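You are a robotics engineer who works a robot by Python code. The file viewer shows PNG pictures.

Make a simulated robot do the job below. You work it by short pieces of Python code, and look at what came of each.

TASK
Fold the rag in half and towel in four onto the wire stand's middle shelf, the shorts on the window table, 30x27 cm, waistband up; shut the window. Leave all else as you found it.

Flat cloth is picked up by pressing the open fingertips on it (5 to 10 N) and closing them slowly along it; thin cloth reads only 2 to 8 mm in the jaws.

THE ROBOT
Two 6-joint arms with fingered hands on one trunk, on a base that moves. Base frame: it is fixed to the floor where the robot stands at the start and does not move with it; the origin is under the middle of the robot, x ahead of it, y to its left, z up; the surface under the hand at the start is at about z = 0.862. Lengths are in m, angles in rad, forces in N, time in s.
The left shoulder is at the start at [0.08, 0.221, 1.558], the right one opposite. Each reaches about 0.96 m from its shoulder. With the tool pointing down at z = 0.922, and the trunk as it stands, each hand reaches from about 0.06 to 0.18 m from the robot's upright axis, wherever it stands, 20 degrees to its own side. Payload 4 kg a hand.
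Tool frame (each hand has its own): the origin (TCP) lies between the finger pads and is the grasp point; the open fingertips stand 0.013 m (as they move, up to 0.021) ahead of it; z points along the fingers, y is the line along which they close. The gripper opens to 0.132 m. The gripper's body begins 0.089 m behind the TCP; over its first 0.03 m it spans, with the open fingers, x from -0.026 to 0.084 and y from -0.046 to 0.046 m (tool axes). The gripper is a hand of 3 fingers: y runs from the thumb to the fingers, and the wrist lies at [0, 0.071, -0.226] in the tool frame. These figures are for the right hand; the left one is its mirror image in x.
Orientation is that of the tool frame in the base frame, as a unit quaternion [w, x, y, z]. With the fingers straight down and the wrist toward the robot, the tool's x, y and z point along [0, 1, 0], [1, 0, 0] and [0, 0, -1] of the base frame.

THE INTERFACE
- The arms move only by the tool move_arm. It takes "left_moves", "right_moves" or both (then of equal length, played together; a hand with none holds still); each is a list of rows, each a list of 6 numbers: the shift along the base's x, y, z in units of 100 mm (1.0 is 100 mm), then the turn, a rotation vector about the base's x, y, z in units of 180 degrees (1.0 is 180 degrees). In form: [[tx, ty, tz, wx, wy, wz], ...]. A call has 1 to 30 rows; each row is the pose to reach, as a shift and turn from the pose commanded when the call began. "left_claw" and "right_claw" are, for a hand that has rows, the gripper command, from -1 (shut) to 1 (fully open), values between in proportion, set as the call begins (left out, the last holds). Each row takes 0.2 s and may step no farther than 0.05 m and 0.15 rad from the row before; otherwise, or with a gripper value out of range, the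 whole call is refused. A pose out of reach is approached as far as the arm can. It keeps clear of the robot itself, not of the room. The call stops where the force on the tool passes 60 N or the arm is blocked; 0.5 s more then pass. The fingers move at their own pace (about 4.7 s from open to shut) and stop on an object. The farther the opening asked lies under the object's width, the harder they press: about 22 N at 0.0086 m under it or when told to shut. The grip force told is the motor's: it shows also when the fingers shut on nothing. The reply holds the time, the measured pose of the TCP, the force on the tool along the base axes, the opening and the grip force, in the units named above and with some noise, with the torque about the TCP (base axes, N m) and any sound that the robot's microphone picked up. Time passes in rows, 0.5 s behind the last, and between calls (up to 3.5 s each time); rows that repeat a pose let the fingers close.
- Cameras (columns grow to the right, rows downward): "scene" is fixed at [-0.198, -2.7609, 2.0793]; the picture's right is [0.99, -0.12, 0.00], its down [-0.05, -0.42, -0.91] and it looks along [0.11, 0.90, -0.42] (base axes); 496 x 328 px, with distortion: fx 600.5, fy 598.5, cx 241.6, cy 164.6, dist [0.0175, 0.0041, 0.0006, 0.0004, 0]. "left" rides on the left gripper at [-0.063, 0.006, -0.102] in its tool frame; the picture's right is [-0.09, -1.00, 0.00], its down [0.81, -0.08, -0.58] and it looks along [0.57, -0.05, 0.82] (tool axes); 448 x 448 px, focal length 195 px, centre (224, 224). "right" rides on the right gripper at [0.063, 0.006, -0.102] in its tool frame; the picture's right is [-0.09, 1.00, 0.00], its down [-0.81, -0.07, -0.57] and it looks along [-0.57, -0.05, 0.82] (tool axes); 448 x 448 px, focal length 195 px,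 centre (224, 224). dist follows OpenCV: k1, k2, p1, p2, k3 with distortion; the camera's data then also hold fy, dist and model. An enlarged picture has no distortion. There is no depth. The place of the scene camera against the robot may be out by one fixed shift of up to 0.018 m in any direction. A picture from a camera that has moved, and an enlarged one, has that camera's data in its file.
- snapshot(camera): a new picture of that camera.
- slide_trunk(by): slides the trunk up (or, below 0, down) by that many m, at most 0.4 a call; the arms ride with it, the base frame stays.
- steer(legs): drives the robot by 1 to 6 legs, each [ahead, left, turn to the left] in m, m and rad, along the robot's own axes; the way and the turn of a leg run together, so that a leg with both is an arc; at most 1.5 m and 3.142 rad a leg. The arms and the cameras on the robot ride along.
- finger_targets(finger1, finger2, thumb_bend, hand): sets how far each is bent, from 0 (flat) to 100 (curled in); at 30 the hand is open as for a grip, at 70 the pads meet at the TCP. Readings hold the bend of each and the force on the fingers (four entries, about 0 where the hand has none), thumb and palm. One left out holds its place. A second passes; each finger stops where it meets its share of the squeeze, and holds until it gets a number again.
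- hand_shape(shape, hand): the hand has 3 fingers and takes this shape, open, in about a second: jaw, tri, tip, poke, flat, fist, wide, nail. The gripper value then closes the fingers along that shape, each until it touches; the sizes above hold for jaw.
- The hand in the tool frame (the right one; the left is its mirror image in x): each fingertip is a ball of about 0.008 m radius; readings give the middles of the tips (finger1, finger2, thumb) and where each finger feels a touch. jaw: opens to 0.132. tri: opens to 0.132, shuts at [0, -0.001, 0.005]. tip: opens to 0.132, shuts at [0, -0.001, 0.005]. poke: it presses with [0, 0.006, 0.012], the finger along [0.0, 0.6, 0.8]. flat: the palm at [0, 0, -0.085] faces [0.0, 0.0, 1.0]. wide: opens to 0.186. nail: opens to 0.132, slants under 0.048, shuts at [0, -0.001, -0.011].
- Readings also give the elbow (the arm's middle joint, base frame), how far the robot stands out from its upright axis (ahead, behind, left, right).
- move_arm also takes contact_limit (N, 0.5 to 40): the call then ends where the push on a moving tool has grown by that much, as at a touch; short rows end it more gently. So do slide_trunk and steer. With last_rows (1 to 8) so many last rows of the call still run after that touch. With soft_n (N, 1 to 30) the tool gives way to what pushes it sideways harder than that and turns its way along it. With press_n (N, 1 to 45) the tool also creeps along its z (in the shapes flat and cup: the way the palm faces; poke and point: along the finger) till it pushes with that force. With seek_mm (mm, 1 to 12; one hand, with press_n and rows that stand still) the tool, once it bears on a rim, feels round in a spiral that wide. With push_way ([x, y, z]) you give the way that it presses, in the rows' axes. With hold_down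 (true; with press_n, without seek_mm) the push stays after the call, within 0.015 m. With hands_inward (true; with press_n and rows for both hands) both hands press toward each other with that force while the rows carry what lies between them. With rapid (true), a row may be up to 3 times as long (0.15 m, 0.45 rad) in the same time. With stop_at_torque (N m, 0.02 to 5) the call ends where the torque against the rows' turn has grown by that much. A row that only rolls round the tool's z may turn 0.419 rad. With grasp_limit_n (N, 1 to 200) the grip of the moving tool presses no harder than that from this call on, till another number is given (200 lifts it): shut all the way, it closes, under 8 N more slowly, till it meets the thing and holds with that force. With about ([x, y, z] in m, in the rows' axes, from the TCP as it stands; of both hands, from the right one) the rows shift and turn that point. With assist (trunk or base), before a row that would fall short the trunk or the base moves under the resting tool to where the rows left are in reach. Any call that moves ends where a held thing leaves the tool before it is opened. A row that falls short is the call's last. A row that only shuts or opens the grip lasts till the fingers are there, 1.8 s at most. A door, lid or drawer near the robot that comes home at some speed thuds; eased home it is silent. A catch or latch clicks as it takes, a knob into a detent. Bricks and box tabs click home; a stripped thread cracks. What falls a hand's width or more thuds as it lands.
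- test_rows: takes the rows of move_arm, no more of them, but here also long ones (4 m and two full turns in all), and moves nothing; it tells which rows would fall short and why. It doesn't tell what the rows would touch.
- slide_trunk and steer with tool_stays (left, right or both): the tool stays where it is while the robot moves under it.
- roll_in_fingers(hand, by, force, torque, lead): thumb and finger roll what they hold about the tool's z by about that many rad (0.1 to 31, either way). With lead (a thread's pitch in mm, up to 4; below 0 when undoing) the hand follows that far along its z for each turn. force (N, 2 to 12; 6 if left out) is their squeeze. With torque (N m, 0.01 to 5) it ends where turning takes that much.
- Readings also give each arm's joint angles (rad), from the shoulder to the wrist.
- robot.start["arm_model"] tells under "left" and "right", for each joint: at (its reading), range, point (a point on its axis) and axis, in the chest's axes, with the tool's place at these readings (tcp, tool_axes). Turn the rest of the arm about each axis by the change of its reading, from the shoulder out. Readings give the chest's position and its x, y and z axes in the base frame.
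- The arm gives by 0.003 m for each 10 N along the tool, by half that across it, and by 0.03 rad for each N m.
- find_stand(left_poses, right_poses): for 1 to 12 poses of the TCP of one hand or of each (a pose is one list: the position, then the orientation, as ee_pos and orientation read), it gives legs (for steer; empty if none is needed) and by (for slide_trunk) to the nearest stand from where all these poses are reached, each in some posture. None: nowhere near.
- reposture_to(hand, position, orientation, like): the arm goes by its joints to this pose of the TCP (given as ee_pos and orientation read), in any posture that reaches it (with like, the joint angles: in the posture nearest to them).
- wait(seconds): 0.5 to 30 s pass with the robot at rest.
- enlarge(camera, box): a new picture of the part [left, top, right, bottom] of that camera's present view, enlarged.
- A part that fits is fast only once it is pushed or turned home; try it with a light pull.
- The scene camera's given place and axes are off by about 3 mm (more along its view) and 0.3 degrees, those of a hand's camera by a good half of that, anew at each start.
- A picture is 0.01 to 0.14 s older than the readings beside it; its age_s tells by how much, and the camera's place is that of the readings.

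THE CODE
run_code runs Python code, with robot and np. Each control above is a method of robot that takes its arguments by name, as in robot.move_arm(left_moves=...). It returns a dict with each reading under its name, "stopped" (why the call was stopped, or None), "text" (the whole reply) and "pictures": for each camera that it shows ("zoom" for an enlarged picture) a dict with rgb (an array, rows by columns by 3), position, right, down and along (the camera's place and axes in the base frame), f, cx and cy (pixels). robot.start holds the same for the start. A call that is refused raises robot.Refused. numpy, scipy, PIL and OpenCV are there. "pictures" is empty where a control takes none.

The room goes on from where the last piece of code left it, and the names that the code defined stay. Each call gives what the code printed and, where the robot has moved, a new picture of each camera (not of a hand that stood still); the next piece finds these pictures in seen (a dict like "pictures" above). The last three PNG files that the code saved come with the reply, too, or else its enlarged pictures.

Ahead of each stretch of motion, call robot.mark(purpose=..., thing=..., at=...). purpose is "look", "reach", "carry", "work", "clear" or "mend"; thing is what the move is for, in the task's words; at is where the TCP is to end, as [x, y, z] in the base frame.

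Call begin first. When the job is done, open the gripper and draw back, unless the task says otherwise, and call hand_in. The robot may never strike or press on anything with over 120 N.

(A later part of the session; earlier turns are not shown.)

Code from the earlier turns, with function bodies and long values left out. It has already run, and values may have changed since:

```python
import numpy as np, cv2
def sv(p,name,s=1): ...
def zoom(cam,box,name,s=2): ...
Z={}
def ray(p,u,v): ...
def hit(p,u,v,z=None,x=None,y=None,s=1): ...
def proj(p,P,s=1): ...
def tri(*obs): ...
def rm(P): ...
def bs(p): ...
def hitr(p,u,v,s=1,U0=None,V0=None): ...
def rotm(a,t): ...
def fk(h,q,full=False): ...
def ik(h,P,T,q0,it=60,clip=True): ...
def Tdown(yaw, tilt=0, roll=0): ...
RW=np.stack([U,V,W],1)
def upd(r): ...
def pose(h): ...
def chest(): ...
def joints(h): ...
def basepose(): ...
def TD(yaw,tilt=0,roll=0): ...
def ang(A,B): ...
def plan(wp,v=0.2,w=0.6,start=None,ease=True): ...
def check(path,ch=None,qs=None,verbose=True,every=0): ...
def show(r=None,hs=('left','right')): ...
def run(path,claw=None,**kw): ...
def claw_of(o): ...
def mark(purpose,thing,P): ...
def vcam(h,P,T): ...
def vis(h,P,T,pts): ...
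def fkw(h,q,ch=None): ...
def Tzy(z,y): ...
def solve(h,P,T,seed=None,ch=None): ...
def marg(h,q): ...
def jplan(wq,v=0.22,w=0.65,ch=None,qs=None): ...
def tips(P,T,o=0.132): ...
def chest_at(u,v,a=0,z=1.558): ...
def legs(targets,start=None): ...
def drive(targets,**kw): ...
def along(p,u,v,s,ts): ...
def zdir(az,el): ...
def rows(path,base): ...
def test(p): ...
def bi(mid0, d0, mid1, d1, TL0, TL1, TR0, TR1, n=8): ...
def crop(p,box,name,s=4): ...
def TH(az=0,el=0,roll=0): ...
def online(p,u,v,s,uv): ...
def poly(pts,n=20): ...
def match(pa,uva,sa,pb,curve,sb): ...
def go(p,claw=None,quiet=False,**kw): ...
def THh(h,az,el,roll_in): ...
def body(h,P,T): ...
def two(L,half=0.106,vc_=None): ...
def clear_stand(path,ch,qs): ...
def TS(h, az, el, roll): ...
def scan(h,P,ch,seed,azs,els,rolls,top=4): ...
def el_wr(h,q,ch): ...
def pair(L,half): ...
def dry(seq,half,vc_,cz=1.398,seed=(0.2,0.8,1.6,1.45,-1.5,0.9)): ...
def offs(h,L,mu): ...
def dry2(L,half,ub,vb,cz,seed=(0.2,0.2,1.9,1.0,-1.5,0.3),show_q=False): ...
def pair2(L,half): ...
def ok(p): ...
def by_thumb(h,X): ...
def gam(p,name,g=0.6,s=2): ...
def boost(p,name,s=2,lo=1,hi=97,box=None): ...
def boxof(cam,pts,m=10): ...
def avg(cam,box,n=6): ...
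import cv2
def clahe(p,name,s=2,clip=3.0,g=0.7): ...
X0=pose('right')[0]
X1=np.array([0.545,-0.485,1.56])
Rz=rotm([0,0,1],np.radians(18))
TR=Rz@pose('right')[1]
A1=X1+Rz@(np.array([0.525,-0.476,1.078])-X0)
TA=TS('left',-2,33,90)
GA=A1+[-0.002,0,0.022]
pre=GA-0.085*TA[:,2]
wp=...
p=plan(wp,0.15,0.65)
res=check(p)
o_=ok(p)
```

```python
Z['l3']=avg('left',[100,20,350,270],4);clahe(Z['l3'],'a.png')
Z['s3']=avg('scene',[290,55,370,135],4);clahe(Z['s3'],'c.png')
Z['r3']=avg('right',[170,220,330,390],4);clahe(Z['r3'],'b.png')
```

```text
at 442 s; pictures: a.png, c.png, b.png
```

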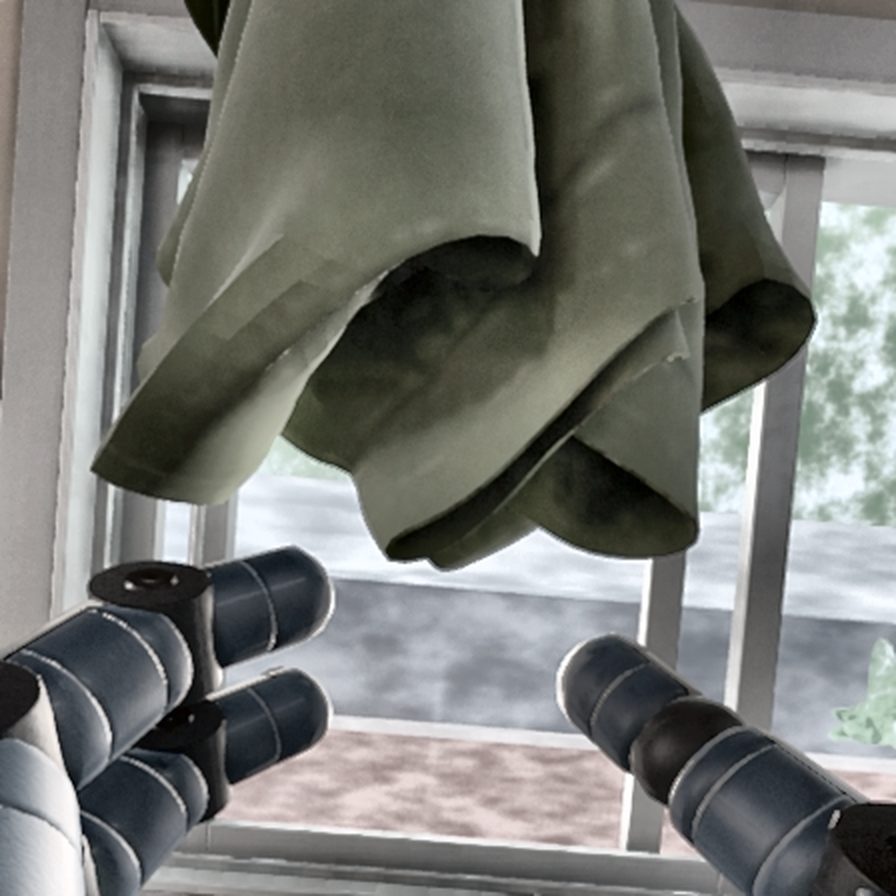

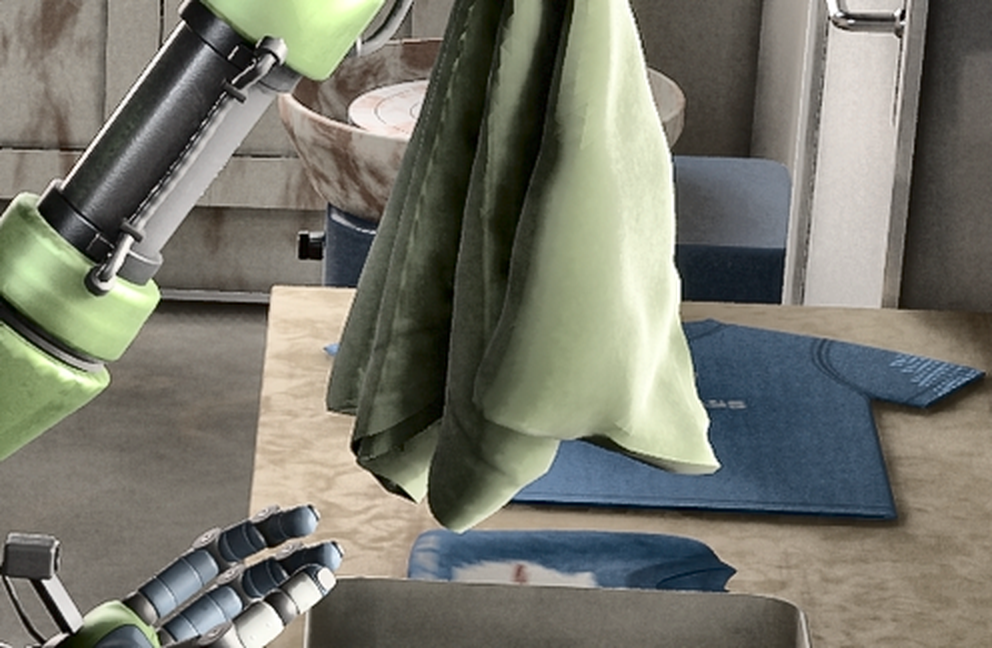

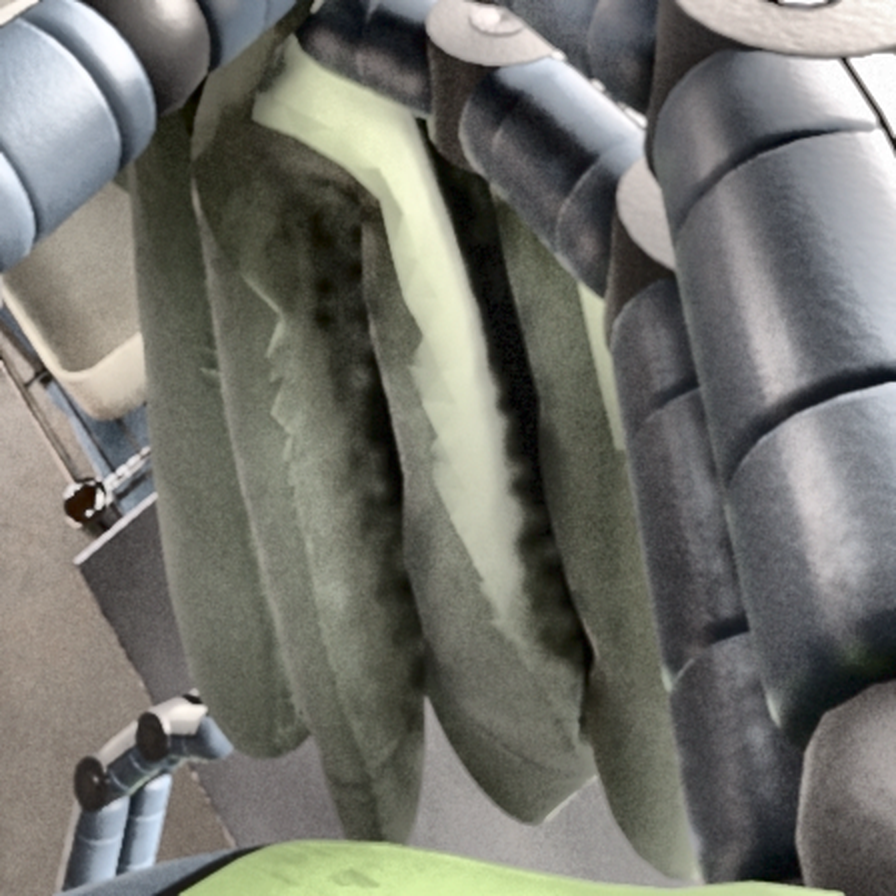

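```python
X1=pose('right')[0];pt={}
for nm,a,b in [('A',(390,556),(420,501)),('crest2',(692,300),(354,440)),('crest2 in',(682,356),(357,458)),('crest3',(696,535),(445,528)),('B',(440,570),(550,465)),('crest1',(537,252),(328,410)),('hemR',(283,435),(718,467)),('crest4',(814,315),(484,412))]:
    P,res=tri((Z['l3'],*a,2),(Z['s3'],*b,2));pt[nm]=rm(P);print(nm,rm(P),res,round(np.linalg.norm(rm(P)-X1),3))
# the earlier left view, carried along with the right hand
old=dict(Z['l2']);R_=RW@Rz@RW.T
old['position']=bs(X1)+R_@(np.array(Z['l2']['position'])-bs(X0))
for k in ('right','down','along'): old[k]=R_@np.array(Z['l2'][k])
for nm,a,b in [('A',(390,556),(833,402)),('A side',(354,472),(765,447)),('hemL',(93,468),(776,600)),('crest1',(537,252),(712,275))]:
    P,res=tri((Z['l3'],*a,2),(old,*b,2));pt[nm+'2']=rm(P);print(nm,rm(P),res,round(np.linalg.norm(rm(P)-X1),3))
print('waist edge',[match(Z['l3'],a,2,old,[(833,402),(810,360),(790,320),(760,260),(715,176)],2) for a in [(450,510),(520,452),(600,372)]])
print('flute1 edge',[match(Z['l3'],a,2,old,[(712,275),(740,340),(757,420),(765,500),(776,600)],2) for a in [(440,243),(350,283),(250,338),(160,395)]])
Z['l4']=avg('left',[185,110,305,200],4);clahe(Z['l4'],'a.png')
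```

```text
A [ 0.508 -0.458  1.237] [0.0006, 0.0006] 0.326
crest2 [ 0.475 -0.515  1.286] [0.0025, 0.0025] 0.284
crest2 in [ 0.476 -0.514  1.276] [0.0027, 0.0027] 0.293
crest3 [ 0.519 -0.535  1.252] [0.0013, 0.0013] 0.313
B [ 0.571 -0.467  1.254] [0.0081, 0.0081] 0.307
crest1 [ 0.463 -0.482  1.287] [0.0046, 0.0046] 0.285
hemR [ 0.64  -0.413  1.278] [0.0334, 0.0334] 0.306
crest4 [ 0.534 -0.568  1.321] [0.0029, 0.0029] 0.253
A [ 0.497 -0.459  1.235] [0.0008, 0.0008] 0.329
A side [ 0.518 -0.446  1.259] [0.0002, 0.0002] 0.304
hemL [ 0.513 -0.383  1.253] [0.0001, 0.0001] 0.325
crest1 [ 0.469 -0.485  1.287] [0.0017, 0.0017] 0.283
waist edge [(array([ 0.494, -0.471,  1.245]), 0.0002), (array([ 0.489, -0.485,  1.257]), 0.0002), (array([ 0.479, -0.499,  1.27 ]), 0.0001)]
flute1 edge [(array([ 0.459, -0.466,  1.28 ]), 0.0001), (array([ 0.463, -0.451,  1.274]), 0.0001), (array([ 0.472, -0.431,  1.268]), 0.0003), (array([ 0.488, -0.408,  1.262]), 0.0003)]
at 442 s; pictures: a.png
```

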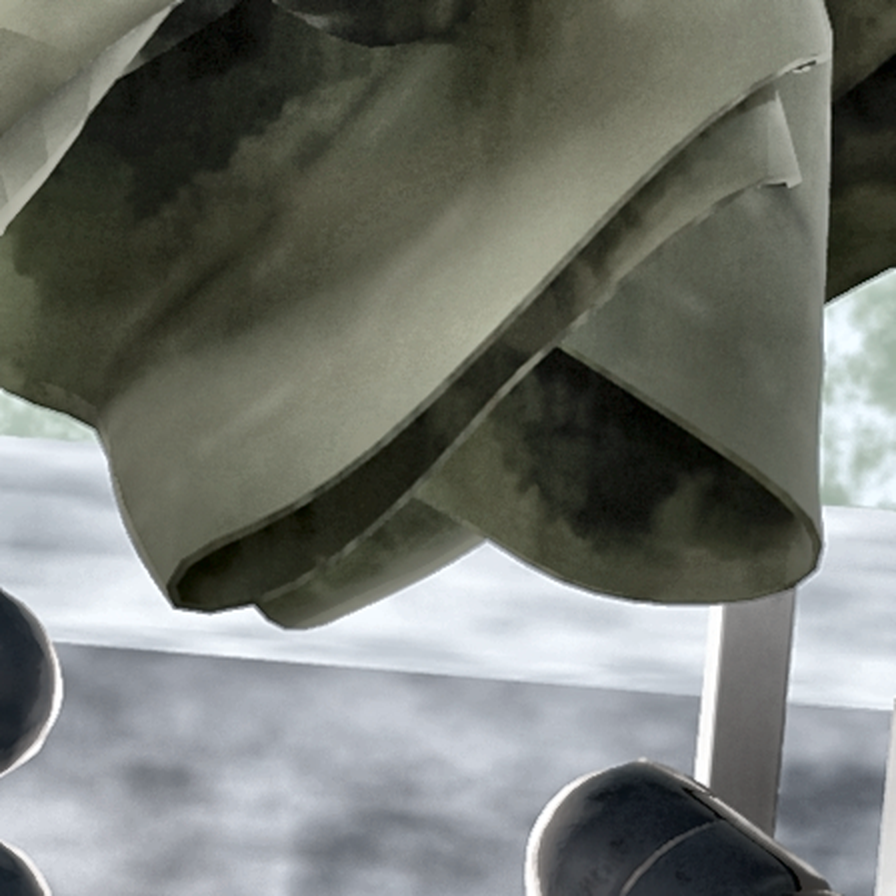

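```python
A=np.array([0.502,-0.458,1.236]);w_=np.array([-0.40,-0.71,0.59]);s_=np.array([0.61,0.38,0.70])
GA=A+0.017*w_+0.015*s_;TA=Tzy([0.60,0.27,0.75],[-0.70,0.68,0.25]);print(GA,TA)
p=plan({'left':[(GA-0.04*TA[:,2],TA),(GA,TA)]},0.08,0.6);check(p);o_=ok(p);print(o_)
if o_ is True:
    mark('reach','shorts',GA)
    r=go(p,{'left':claw_of(0.037)},quiet=True)
    Z['l5']=zoom('left',[130,100,320,290],'a.png',2);clahe(Z['l5'],'a.png')
    Z['s5']=zoom('scene',[295,85,355,135],'c.png',2);clahe(Z['s5'],'c.png')
```

```text
[ 0.504 -0.464  1.257] [[ 0.441 -0.666  0.601]
 [ 0.672  0.689  0.271]
 [-0.595  0.285  0.752]]
   left 4 err 0.022 [ 0.468 -0.475  1.213] q [-0.327 -0.013  1.412  2.862 -0.572 -2.037] elb [-0.038 -0.354  1.172] wr [ 0.275 -0.46   1.077]
   left 5 err 0.072 [ 0.472 -0.475  1.218] q [-0.349  0.016  1.366  2.862 -0.579 -2.275] elb [-0.028 -0.358  1.173] wr [ 0.281 -0.471  1.072]
   left 6 err 0.119 [ 0.477 -0.475  1.223] q [-0.368  0.051  1.301  2.862 -0.618 -2.495] elb [-0.016 -0.364  1.175] wr [ 0.287 -0.481  1.064]
   left 7 err 0.146 [ 0.482 -0.475  1.229] q [-0.375  0.079  1.253  2.862 -0.652 -2.626] elb [-0.007 -0.368  1.177] wr [ 0.294 -0.487  1.059]
   left 8 err 0.140 [ 0.49  -0.472  1.239] q [-0.359  0.089  1.278  2.862 -0.615 -2.61 ] elb [-0.003 -0.368  1.177] wr [ 0.304 -0.484  1.071]
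   left 9 err 0.131 [ 0.499 -0.467  1.25 ] q [-0.341  0.1    1.305  2.862 -0.574 -2.588] elb [ 0.002 -0.368  1.178] wr [ 0.314 -0.48   1.085]
   left 10 err 0.127 [ 0.504 -0.464  1.257] q [-0.331  0.107  1.319  2.862 -0.552 -2.575] elb [ 0.004 -0.368  1.179] wr [ 0.319 -0.477  1.092]
left 11 rows worst 0.1461 margin 0.00 jump 0.24 q [-0.331  0.107  1.319  2.862 -0.552 -2.575] elbow [ 0.004 -0.368  1.179] wrist [ 0.319 -0.477  1.092]
left hand would fall short: row 6, 7, 8, 9, 10, 11 (row 6: joint 4 at its end (1 is at the shoulder); short by
at 442 s; pictures: scene
```

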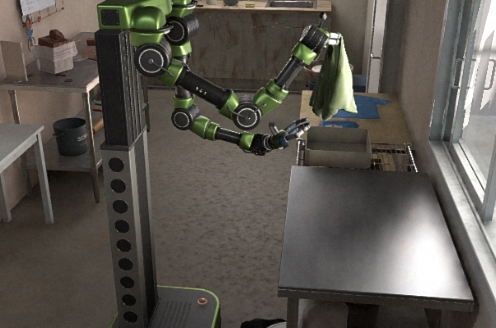

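```python
n_=np.cross(w_,s_);n_/=np.linalg.norm(n_)
for az in (0,-6,-12,-18):
    for el in (30,38,45):
        T=Tzy(zdir(-az,el),n_);p=plan({'left':[(GA-0.04*T[:,2],T),(GA,T)]},0.08,0.6);c=check(p,verbose=False)['left']
        print(az,el,'off normal %.0f'%np.degrees(np.arccos(T[:,1]@n_)),'z.s %.2f z.w %.2f'%(T[:,2]@s_,T[:,2]@w_),round(c['err'],3),round(c['margin'],2),c['q'])
```

```text
0 30 off normal 29 z.s 0.88 z.w -0.05 0.0 0.49 [-0.193 -0.056  1.779  1.103 -0.328 -0.4  ]
0 38 off normal 23 z.s 0.91 z.w 0.05 0.0 0.47 [-0.194 -0.027  1.668  1.719 -0.27  -1.114]
0 45 off normal 18 z.s 0.93 z.w 0.13 0.0 0.44 [-0.192  0.011  1.556  2.257 -0.334 -1.725]
-6 30 off normal 25 z.s 0.91 z.w -0.11 0.0 0.48 [-0.246 -0.051  1.763  1.032 -0.203 -0.273]
-6 38 off normal 20 z.s 0.94 z.w -0.01 0.0 0.46 [-0.242 -0.021  1.65   2.039 -0.18  -1.381]
-6 45 off normal 15 z.s 0.95 z.w 0.08 0.0 0.14 [-0.233  0.019  1.539  2.561 -0.298 -1.979]
-12 30 off normal 21 z.s 0.94 z.w -0.17 0.094 0.0 [-0.326 -0.034  1.72   2.862  0.044 -2.413]
-12 38 off normal 16 z.s 0.96 z.w -0.06 0.059 0.0 [-0.288 -0.008  1.626  2.747 -0.134 -2.043]
-12 45 off normal 12 z.s 0.97 z.w 0.04 0.054 0.0 [-0.274  0.031  1.514  2.862 -0.299 -2.288]
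-18 30 off normal 16 z.s 0.95 z.w -0.22 0.26 0.0 [-0.359 -0.017  1.588  2.862 -0.124 -2.871]
-18 38 off normal 12 z.s 0.98 z.w -0.11 0.184 0.0 [-0.339  0.014  1.536  2.862 -0.231 -2.657]
-18 45 off normal 8 z.s 0.99 z.w -0.01 0.134 0.0 [-0.315  0.052  1.451  2.862 -0.366 -2.562]
at 442 s; pictures: none, as the robot has not moved
```

```python
TA=Tzy(zdir(0,43),n_)
p=plan({'left':[(GA-0.04*TA[:,2],TA),(GA,TA)]},0.08,0.6)
mark('reach','shorts',GA)
r=go(p,{'left':claw_of(0.037)})
Z['l5']=zoom('left',[130,100,320,290],'a.png',2);clahe(Z['l5'],'a.png')
Z['s5']=zoom('scene',[295,85,355,135],'c.png',2);clahe(Z['s5'],'c.png')
```

```text
left 11 rows worst 0.0001 margin 0.46 jump 0.10 q [-0.193 -0.001  1.589  2.128 -0.306 -1.576] elbow [-0.032 -0.35   1.173] wrist [ 0.304 -0.417  1.141]
t 445.0 stopped None base [-0.151 -0.567 -0.002] chest z 1.5474
left [ 0.504 -0.465  1.256] z [ 0.734 -0.     0.679] y [-0.499  0.677  0.541] F [0.228 2.012 1.2  ] open 0.0355 grip 0.0 ff [0.1, 0.0, 0.0, 0.0, 0.0, 0.0] q [-0.197 -0.016  1.613  2.101 -0.298 -1.55 ]
at 446 s; pictures: scene, left, a.png, c.png
```

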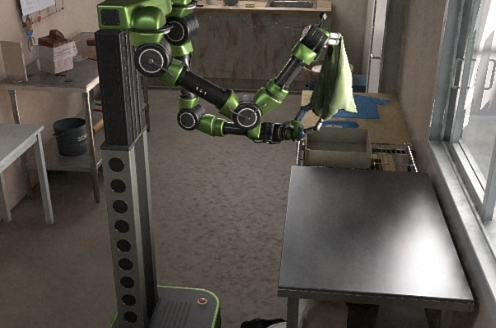

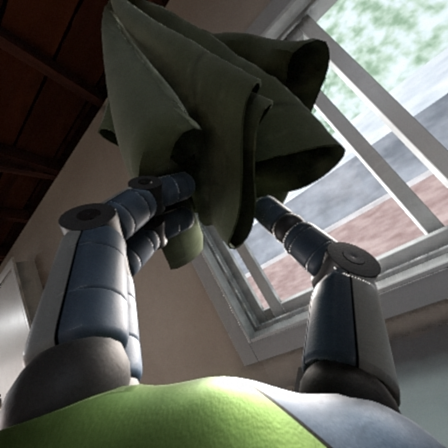

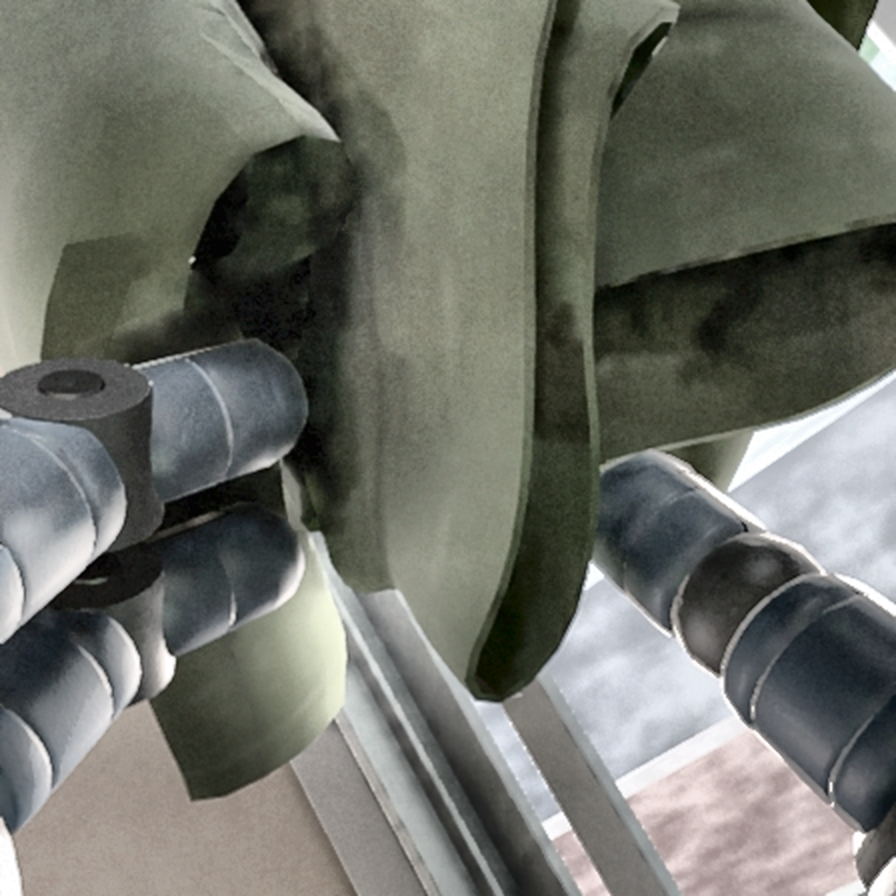

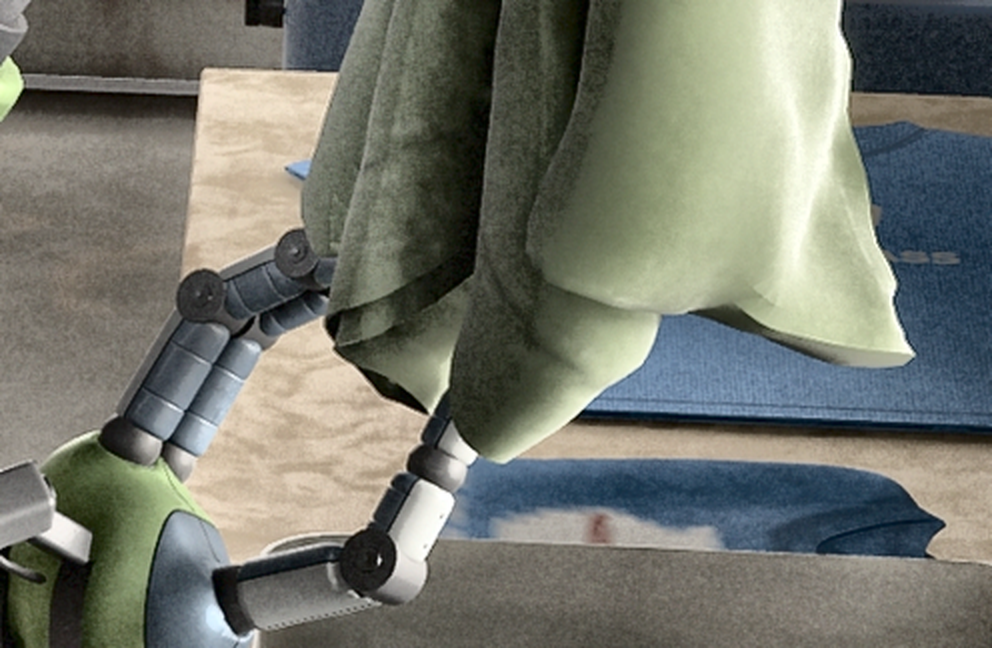

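```python
r=run({'left':[(GA,TA)]*8},{'left':-1});show(hs=['left'])
Z['l6']=zoom('left',[130,100,320,290],'a.png',2);clahe(Z['l6'],'a.png')
TR=pose('right')[1]
wp={'left':[([0.52,-0.38,1.33],TS('left',5,25,35)),([0.54,-0.34,1.47],TS('left',8,12,20)),([0.55,-0.36,1.63],TS('left',10,10,12))],
    'right':[([0.548,-0.53,1.52],TS('right',52,-12,95)),([0.55,-0.56,1.45],TS('right',48,-10,90)),([0.55,-0.50,1.39],TS('right',45,-8,85))]}
p=plan(wp,0.16,0.6);c=check(p,every=4);print(ok(p))
print([round(np.linalg.norm(a[0]-b[0]),3) for a,b in zip(p['left'],p['right'])])
```

```text
t 448.5 stopped None base [-0.151 -0.567 -0.002] chest z 1.5474
left [ 0.505 -0.464  1.257] z [ 0.73  -0.001  0.684] y [-0.503  0.676  0.539] F [0.349 1.939 1.8  ] open 0.0 grip 21.8 ff [0.0, 0.1, 0.0, 0.1, 0.0, 0.0] q [-0.192 -0.01   1.604  2.124 -0.307 -1.574]
   left 0 err 0.000 [ 0.507 -0.451  1.264] q [-0.153 -0.015  1.651  1.819 -0.311 -1.261] elb [-0.037 -0.348  1.172] wr [ 0.302 -0.401  1.156]
   left 4 err 0.000 [ 0.523 -0.372  1.347] q [ 0.089  0.039  2.056  0.716 -0.893 -0.087] elb [-0.017 -0.338  1.174] wr [ 0.297 -0.311  1.313]
   left 8 err 0.000 [ 0.54  -0.34   1.468] q [ 0.157  0.377  2.213  0.487 -1.53   0.109] elb [ 0.102 -0.316  1.213] wr [ 0.311 -0.283  1.485]
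   left 12 err 0.000 [ 0.549 -0.349  1.59 ] q [ 0.127  0.724  2.185  0.427 -1.854  0.164] elb [ 0.205 -0.308  1.292] wr [ 0.32  -0.294  1.616]
left 15 rows worst 0.0002 margin 0.06 jump 0.51 q [ 0.099  0.842  2.151  0.397 -1.943  0.171] elbow [ 0.234 -0.313  1.326] wrist [ 0.322 -0.305  1.659]
   right 0 err 0.000 [ 0.546 -0.491  1.555] q [-0.136  0.89   1.629  1.452 -1.617  1.149] elb [ 0.242 -0.742  1.341] wr [ 0.471 -0.712  1.597]
   right 4 err 0.000 [ 0.548 -0.536  1.511] q [-0.06   0.785  1.678  1.479 -1.636  1.081] elb [ 0.222 -0.768  1.309] wr [ 0.465 -0.753  1.552]
   right 8 err 0.000 [ 0.55  -0.56   1.451] q [-0.025  0.652  1.714  1.443 -1.631  0.909] elb [ 0.188 -0.779  1.273] wr [ 0.454 -0.773  1.49 ]
   right 12 err 0.000 [ 0.55  -0.525  1.403] q [-0.101  0.561  1.709  1.345 -1.546  0.761] elb [ 0.161 -0.762  1.25 ] wr [ 0.445 -0.733  1.441]
right 15 rows worst 0.0001 margin 0.37 jump 0.04 q [-0.152  0.542  1.695  1.301 -1.495  0.719] elbow [ 0.153 -0.751  1.246] wrist [ 0.442 -0.707  1.428]
True
[np.float64(0.297), np.float64(0.28), np.float64(0.264), np.float64(0.249), np.float64(0.234), np.float64(0.222), np.float64(0.217), np.float64(0.217), np.float64(0.221), np.float64(0.226), np.float64(0.233), np.float64(0.243), np.float64(0.256), np.float64(0.269), np.float64(0.278)]
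at 449 s; pictures: scene, left, a.png
```

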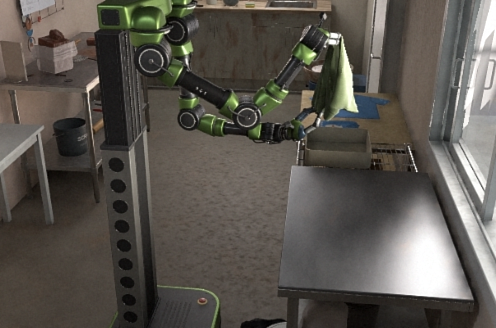

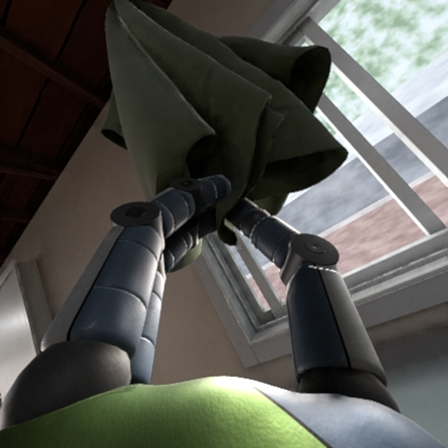

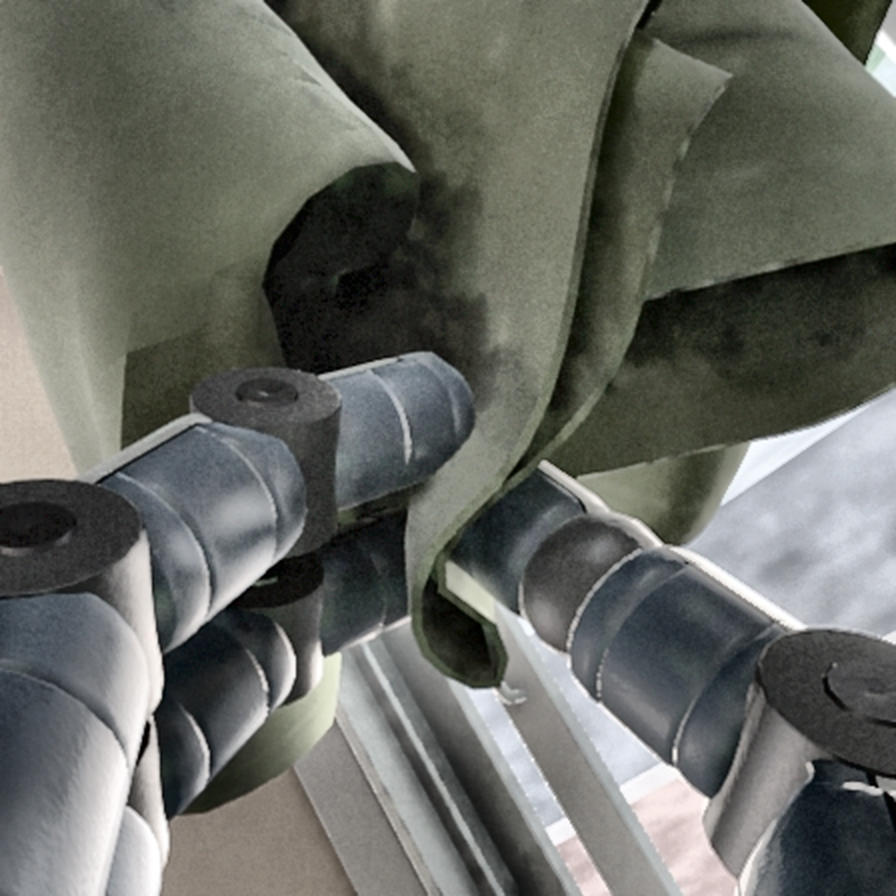

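```python
wp={'left':[([0.47,-0.445,1.27],TS('left',4,35,42)),([0.445,-0.41,1.33],TS('left',8,27,32)),([0.46,-0.37,1.47],TS('left',12,22,25)),([0.58,-0.36,1.63],TS('left',12,18,18))],
    'right':[([0.575,-0.49,1.54],TS('right',52,-12,95)),([0.63,-0.505,1.51],TS('right',48,-11,92)),([0.68,-0.52,1.45],TS('right',45,-10,90)),([0.63,-0.48,1.385],TS('right',43,-8,85))]}
p=plan(wp,0.13,0.4);c=check(p,every=4);o_=ok(p);print(o_)
print([round(float(np.linalg.norm(a[0]-b[0])),3) for a,b in zip(p['left'],p['right'])])
if o_ is True and c['left']['margin']>0.08:
    mark('work','shorts',[0.58,-0.36,1.63])
    r=go(p,quiet=True)
    Z['s']=zoom('scene',[270,10,420,170],'c.png',2);gam(Z['s'],'c.png')
```

```text
left 0 err 0.000 [ 0.496 -0.46   1.258] q [-0.178 -0.036  1.65   1.935 -0.308 -1.371] elb [-0.045 -0.347  1.171] wr [ 0.292 -0.409  1.148]
   left 4 err 0.000 [ 0.447 -0.416  1.316] q [-0.017 -0.198  2.132  0.844 -0.66  -0.263] elb [-0.106 -0.342  1.172] wr [ 0.227 -0.348  1.259]
   left 8 err 0.000 [ 0.451 -0.381  1.413] q [ 0.121 -0.035  2.357  0.679 -1.111 -0.038] elb [-0.044 -0.34   1.171] wr [ 0.229 -0.307  1.377]
   left 12 err 0.000 [ 0.471 -0.367  1.505] q [ 0.166  0.264  2.411  0.62  -1.469  0.123] elb [ 0.064 -0.321  1.195] wr [ 0.249 -0.29   1.484]
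   left 16 err 0.000 [ 0.532 -0.361  1.587] q [ 0.146  0.601  2.243  0.556 -1.645  0.184] elb [ 0.172 -0.308  1.26 ] wr [ 0.307 -0.288  1.576]
left 20 rows worst 0.0001 margin 0.15 jump 0.39 q [ 0.127  0.781  2.065  0.513 -1.667  0.165] elbow [ 0.22  -0.307  1.308] wrist [ 0.354 -0.29   1.624]
   right 0 err 0.000 [ 0.552 -0.485  1.555] q [-0.146  0.9    1.603  1.441 -1.607  1.136] elb [ 0.244 -0.739  1.344] wr [ 0.476 -0.706  1.597]
   right 4 err 0.000 [ 0.621 -0.502  1.516] q [-0.116  0.932  1.379  1.395 -1.557  0.91 ] elb [ 0.252 -0.748  1.354] wr [ 0.528 -0.716  1.557]
   right 8 err 0.000 [ 0.669 -0.516  1.474] q [-0.094  0.96   1.171  1.381 -1.514  0.705] elb [ 0.258 -0.754  1.364] wr [ 0.566 -0.726  1.514]
   right 12 err 0.000 [ 0.679 -0.518  1.435] q [-0.095  0.92   1.128  1.364 -1.477  0.595] elb [ 0.25  -0.755  1.351] wr [ 0.57  -0.725  1.474]
   right 16 err 0.000 [ 0.658 -0.499  1.402] q [-0.133  0.814  1.231  1.325 -1.436  0.559] elb [ 0.226 -0.746  1.318] wr [ 0.545 -0.704  1.44 ]
right 20 rows worst 0.0002 margin 0.40 jump 0.07 q [-0.173  0.72   1.353  1.288 -1.405  0.574] elbow [ 0.202 -0.738  1.291] wrist [ 0.515 -0.683  1.423]
True
[0.304, 0.298, 0.291, 0.284, 0.279, 0.272, 0.266, 0.263, 0.263, 0.265, 0.267, 0.267, 0.266, 0.264, 0.263, 0.262, 0.263, 0.267, 0.273, 0.277]
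t 453.3 stopped None base [-0.151 -0.567 -0.003] chest z 1.5474
left [ 0.58  -0.36   1.629] z [ 0.931 -0.194  0.31 ] y [-0.224  0.366  0.903] F [ 0.218 -0.05  -4.1  ] open 0.0 grip 22.5 ff [0.0, 0.0, 0.0, 0.0, 0.0, 0.0] q [ 0.127  0.777  2.087  0.515 -1.679  0.176]
right [ 0.629 -0.479  1.386] z [ 0.723  0.677 -0.141] y [ 0.69  -0.72   0.081] F [3.011 0.737 3.8  ] open 0.0 grip 21.6 ff [0.0, 0.0, 0.0, 0.0, 0.0, 0.0] q [-0.175  0.709  1.388  1.286 -1.408  0.595]
at 454 s; pictures: scene, right, left, c.png
```

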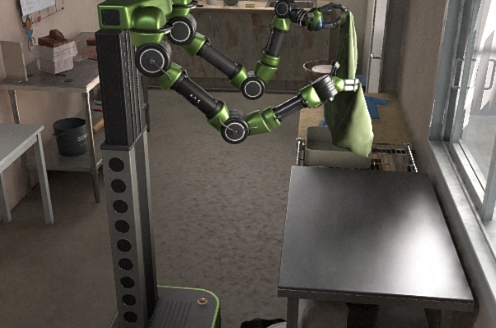

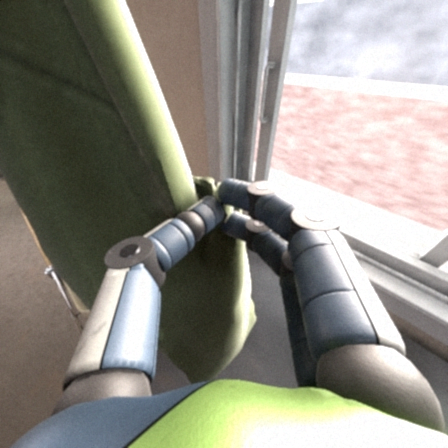

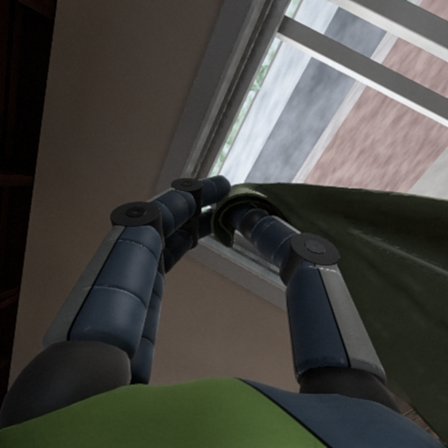

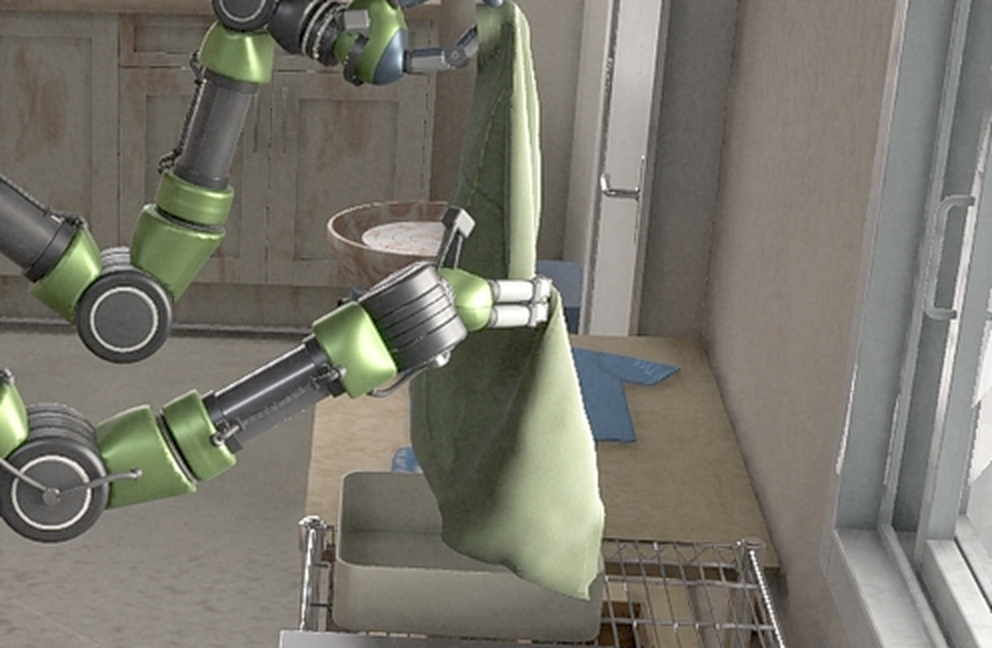

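```python
mark('clear','shorts',[0.45,-0.60,1.25])
cur=pose('right')
r=run({'right':[cur]*3},{'right':claw_of(0.055)})
p=plan({'right':[(cur[0]-0.06*cur[1][:,2],cur[1]),([0.45,-0.59,1.26],TS('right',40,-3,45))]},0.16,0.6)
r=go(p)
```

```text
right 10 rows worst 0.0002 margin 0.36 jump 0.14 q [-0.035  0.082  2.033  0.953 -1.568  0.018] elbow [-0.    -0.782  1.177] wrist [ 0.312 -0.771  1.322]
t 459.3 stopped None base [-0.151 -0.567 -0.002] chest z 1.5474
right [ 0.45 -0.59  1.26] z [ 0.765  0.642 -0.05 ] y [ 0.482 -0.519  0.706] F [3.156 0.566 1.9  ] open 0.0555 grip 0.1 ff [0.0, 0.0, 0.1, 0.0, 0.0, 0.0] q [-0.037  0.073  2.047  0.953 -1.566  0.023]
at 460 s; pictures: scene, right
```

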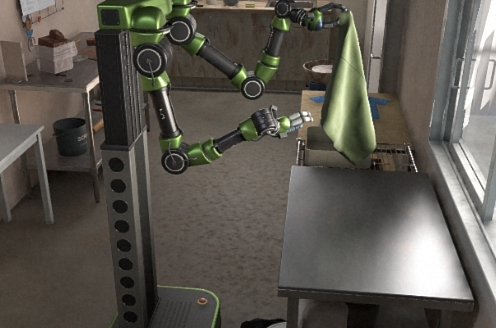

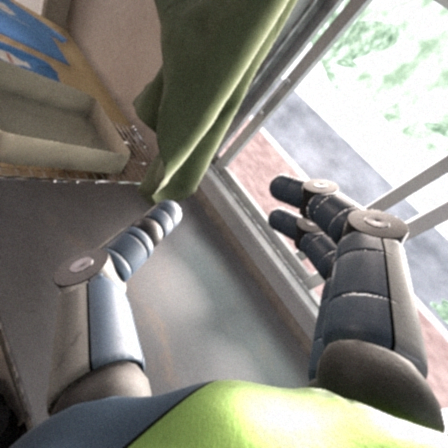

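```python
r=upd(robot.wait(seconds=0.5))
Z['s6']=avg('scene',[285,15,395,170],4);clahe(Z['s6'],'c.png')
Z['r6']=avg('right',[0,0,448,448],4);clahe(Z['r6'],'b.png')
Z['l6']=avg('left',[224,150,448,400],4);clahe(Z['l6'],'a.png')
```

```text
at 470 s; pictures: scene, c.png, b.png, a.png
```

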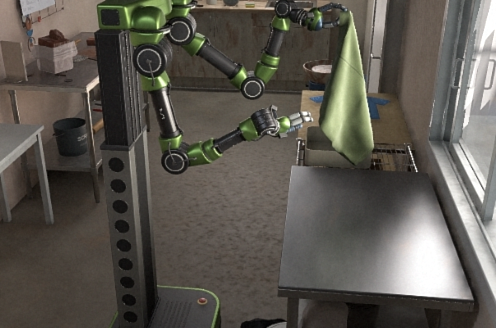

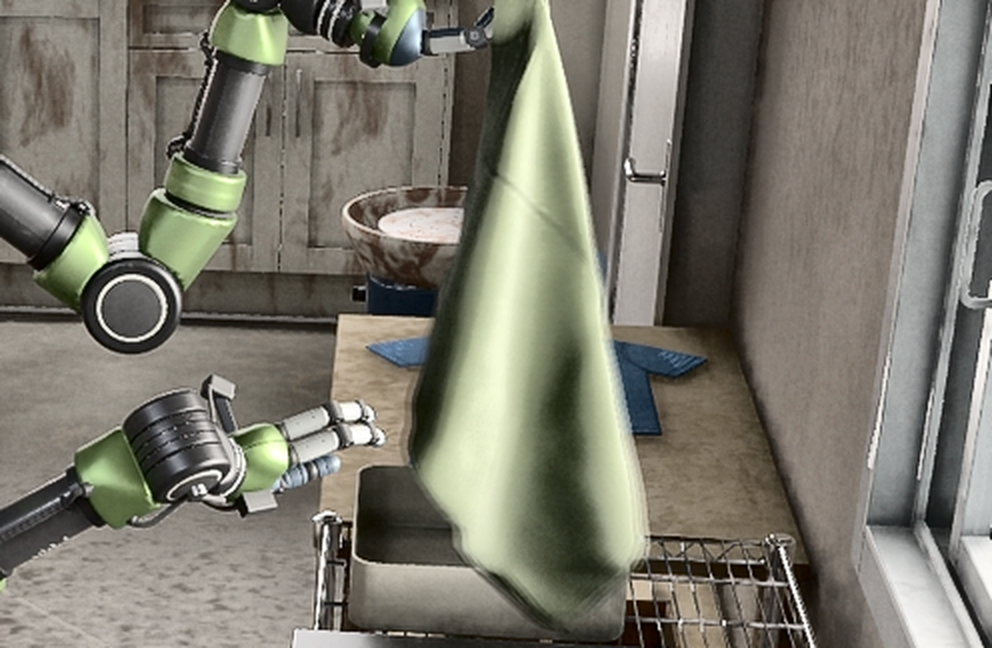

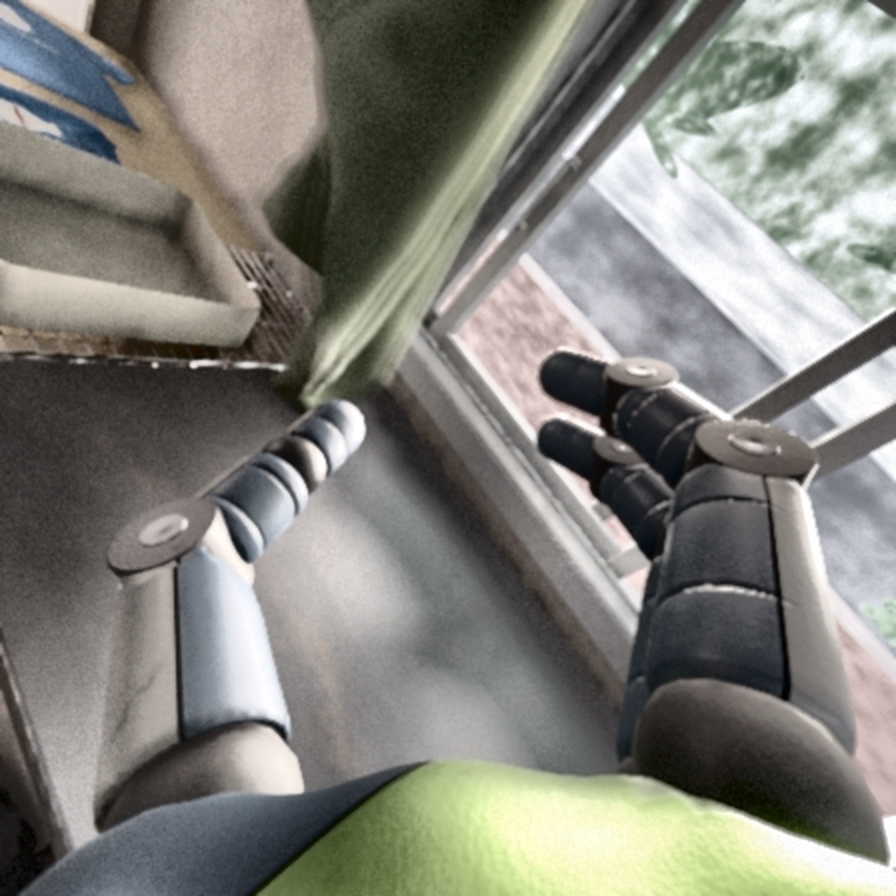

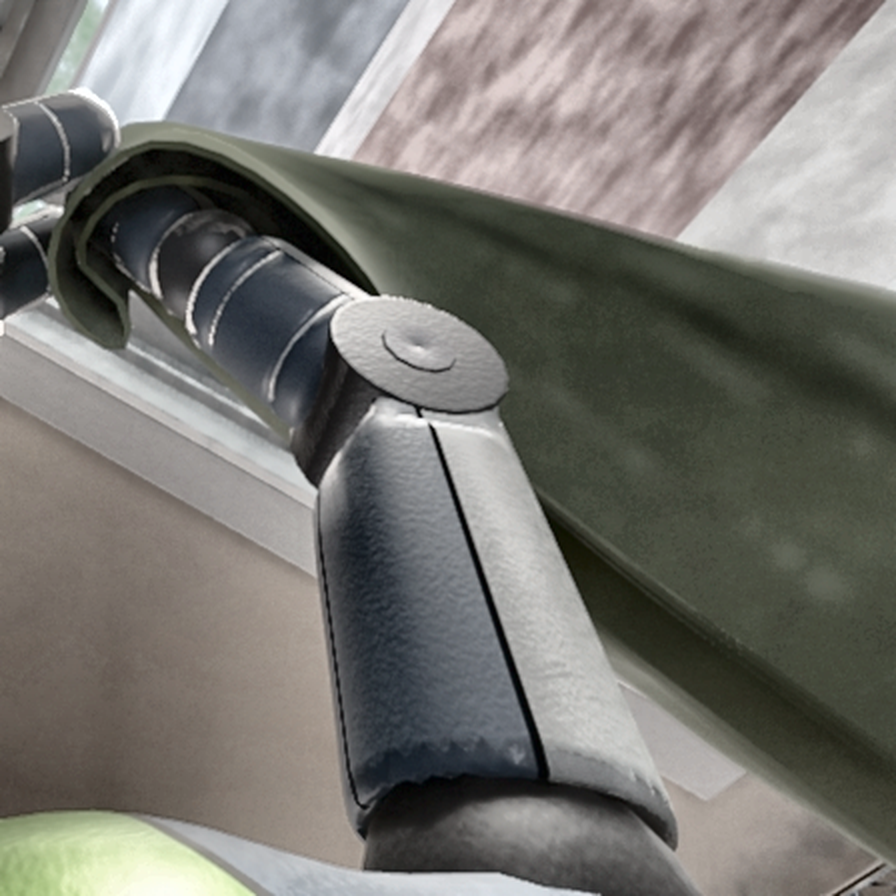

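```python
r=upd(robot.wait(seconds=3))
Z['r6']=zoom('right',[110,0,270,160],'b.png',2);Z['s6']=zoom('scene',[305,95,365,155],'c.png',2)
clahe(Z['s6'],'c.png');clahe(Z['r6'],'b.png',clip=2.0,g=0.6)
Z['l6']=zoom('left',[340,280,448,420],'a.png',2);clahe(Z['l6'],'a.png',clip=2.0,g=0.6)
```

```text
at 480 s; pictures: scene, c.png, b.png, a.png
```

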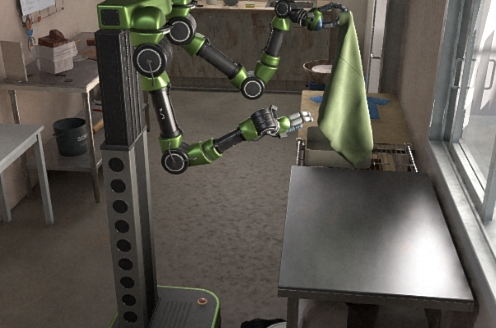

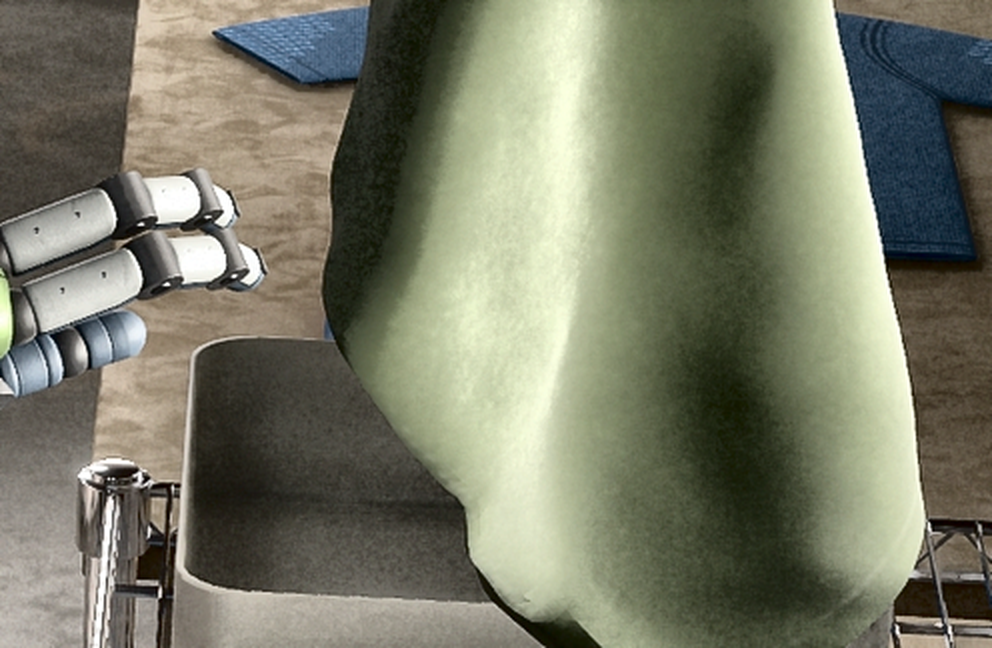

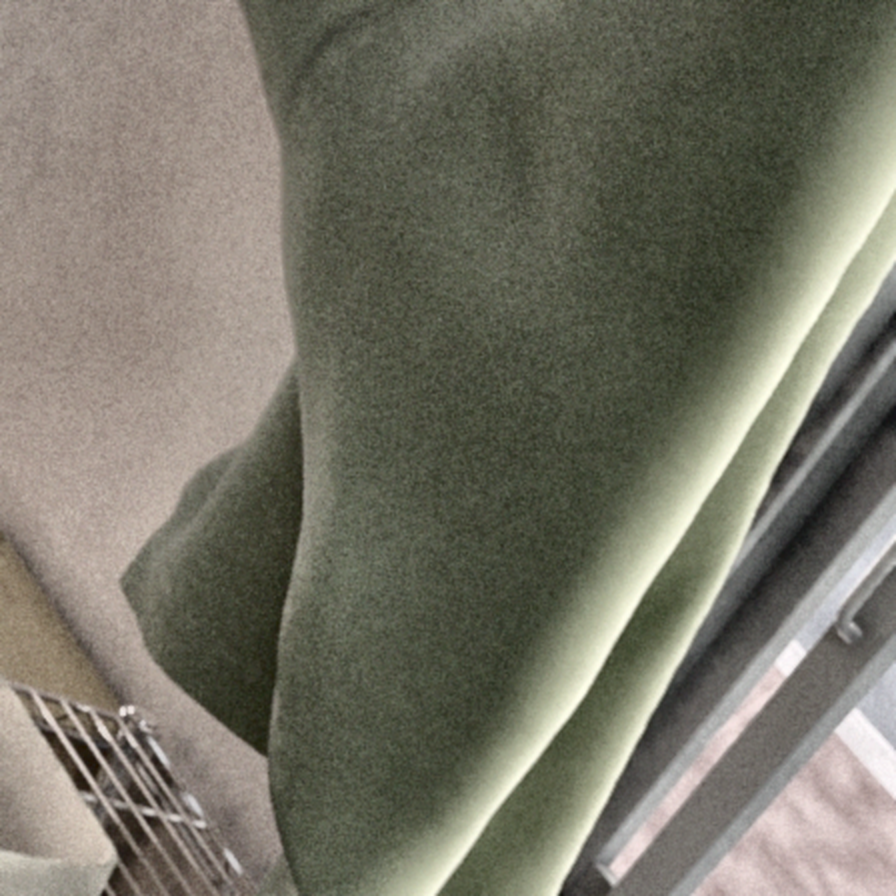

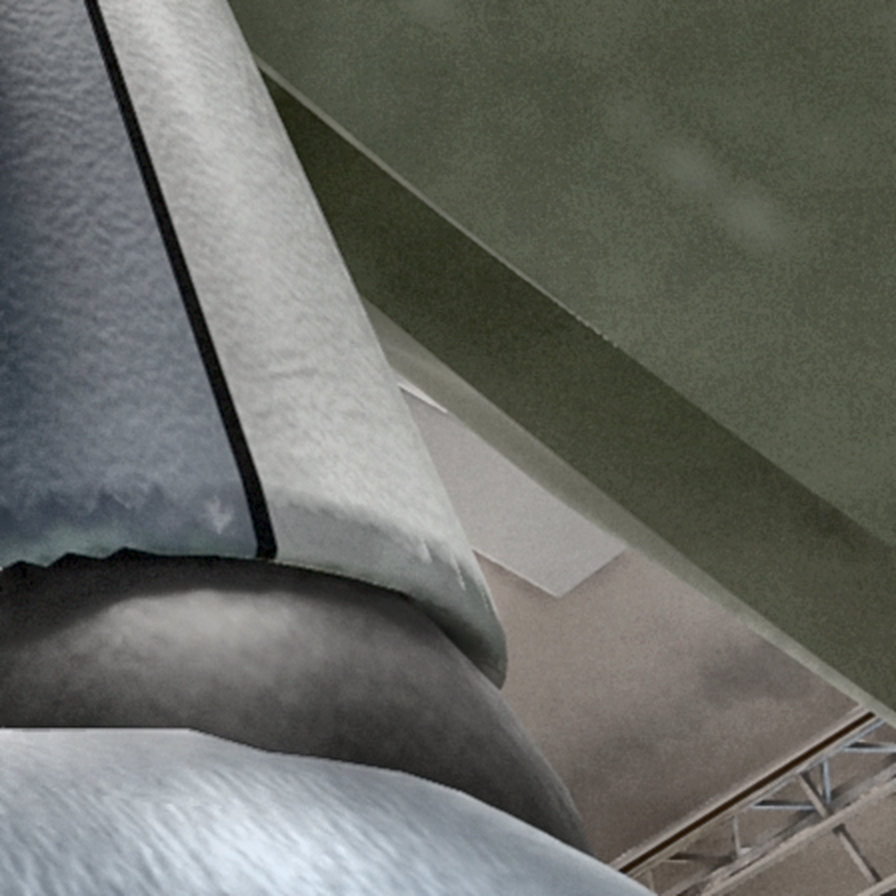

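```python
T=TS('right',8,28,55)
p=plan({'right':[([0.425,-0.50,1.225],TS('right',24,12,50)),([0.42,-0.395,1.20],T)]},0.16,0.6);check(p);o_=ok(p);print(o_)
if o_ is True:
    mark('reach','shorts',[0.50,-0.36,1.24])
    r=go(p,{'right':claw_of(0.045)},quiet=True)
    Z['r7']=zoom('right',[0,0,448,448],'b.png',2);Z['s7']=zoom('scene',[285,95,365,155],'c.png',2)
    clahe(Z['s7'],'c.png');clahe(Z['r7'],'b.png',clip=2.0,g=0.6)
```

```text
right 8 rows worst 0.0002 margin 0.53 jump 1.33 q [-0.821  0.092  1.451  1.111  0.14  -0.301] elbow [-0.021 -0.732  1.178] wrist [ 0.212 -0.483  1.13 ]
right hand would fall short: row 7, 8 (row 7: the arm can't take that pose from this posture; short by 0.007 m
at 484 s; pictures: scene
```

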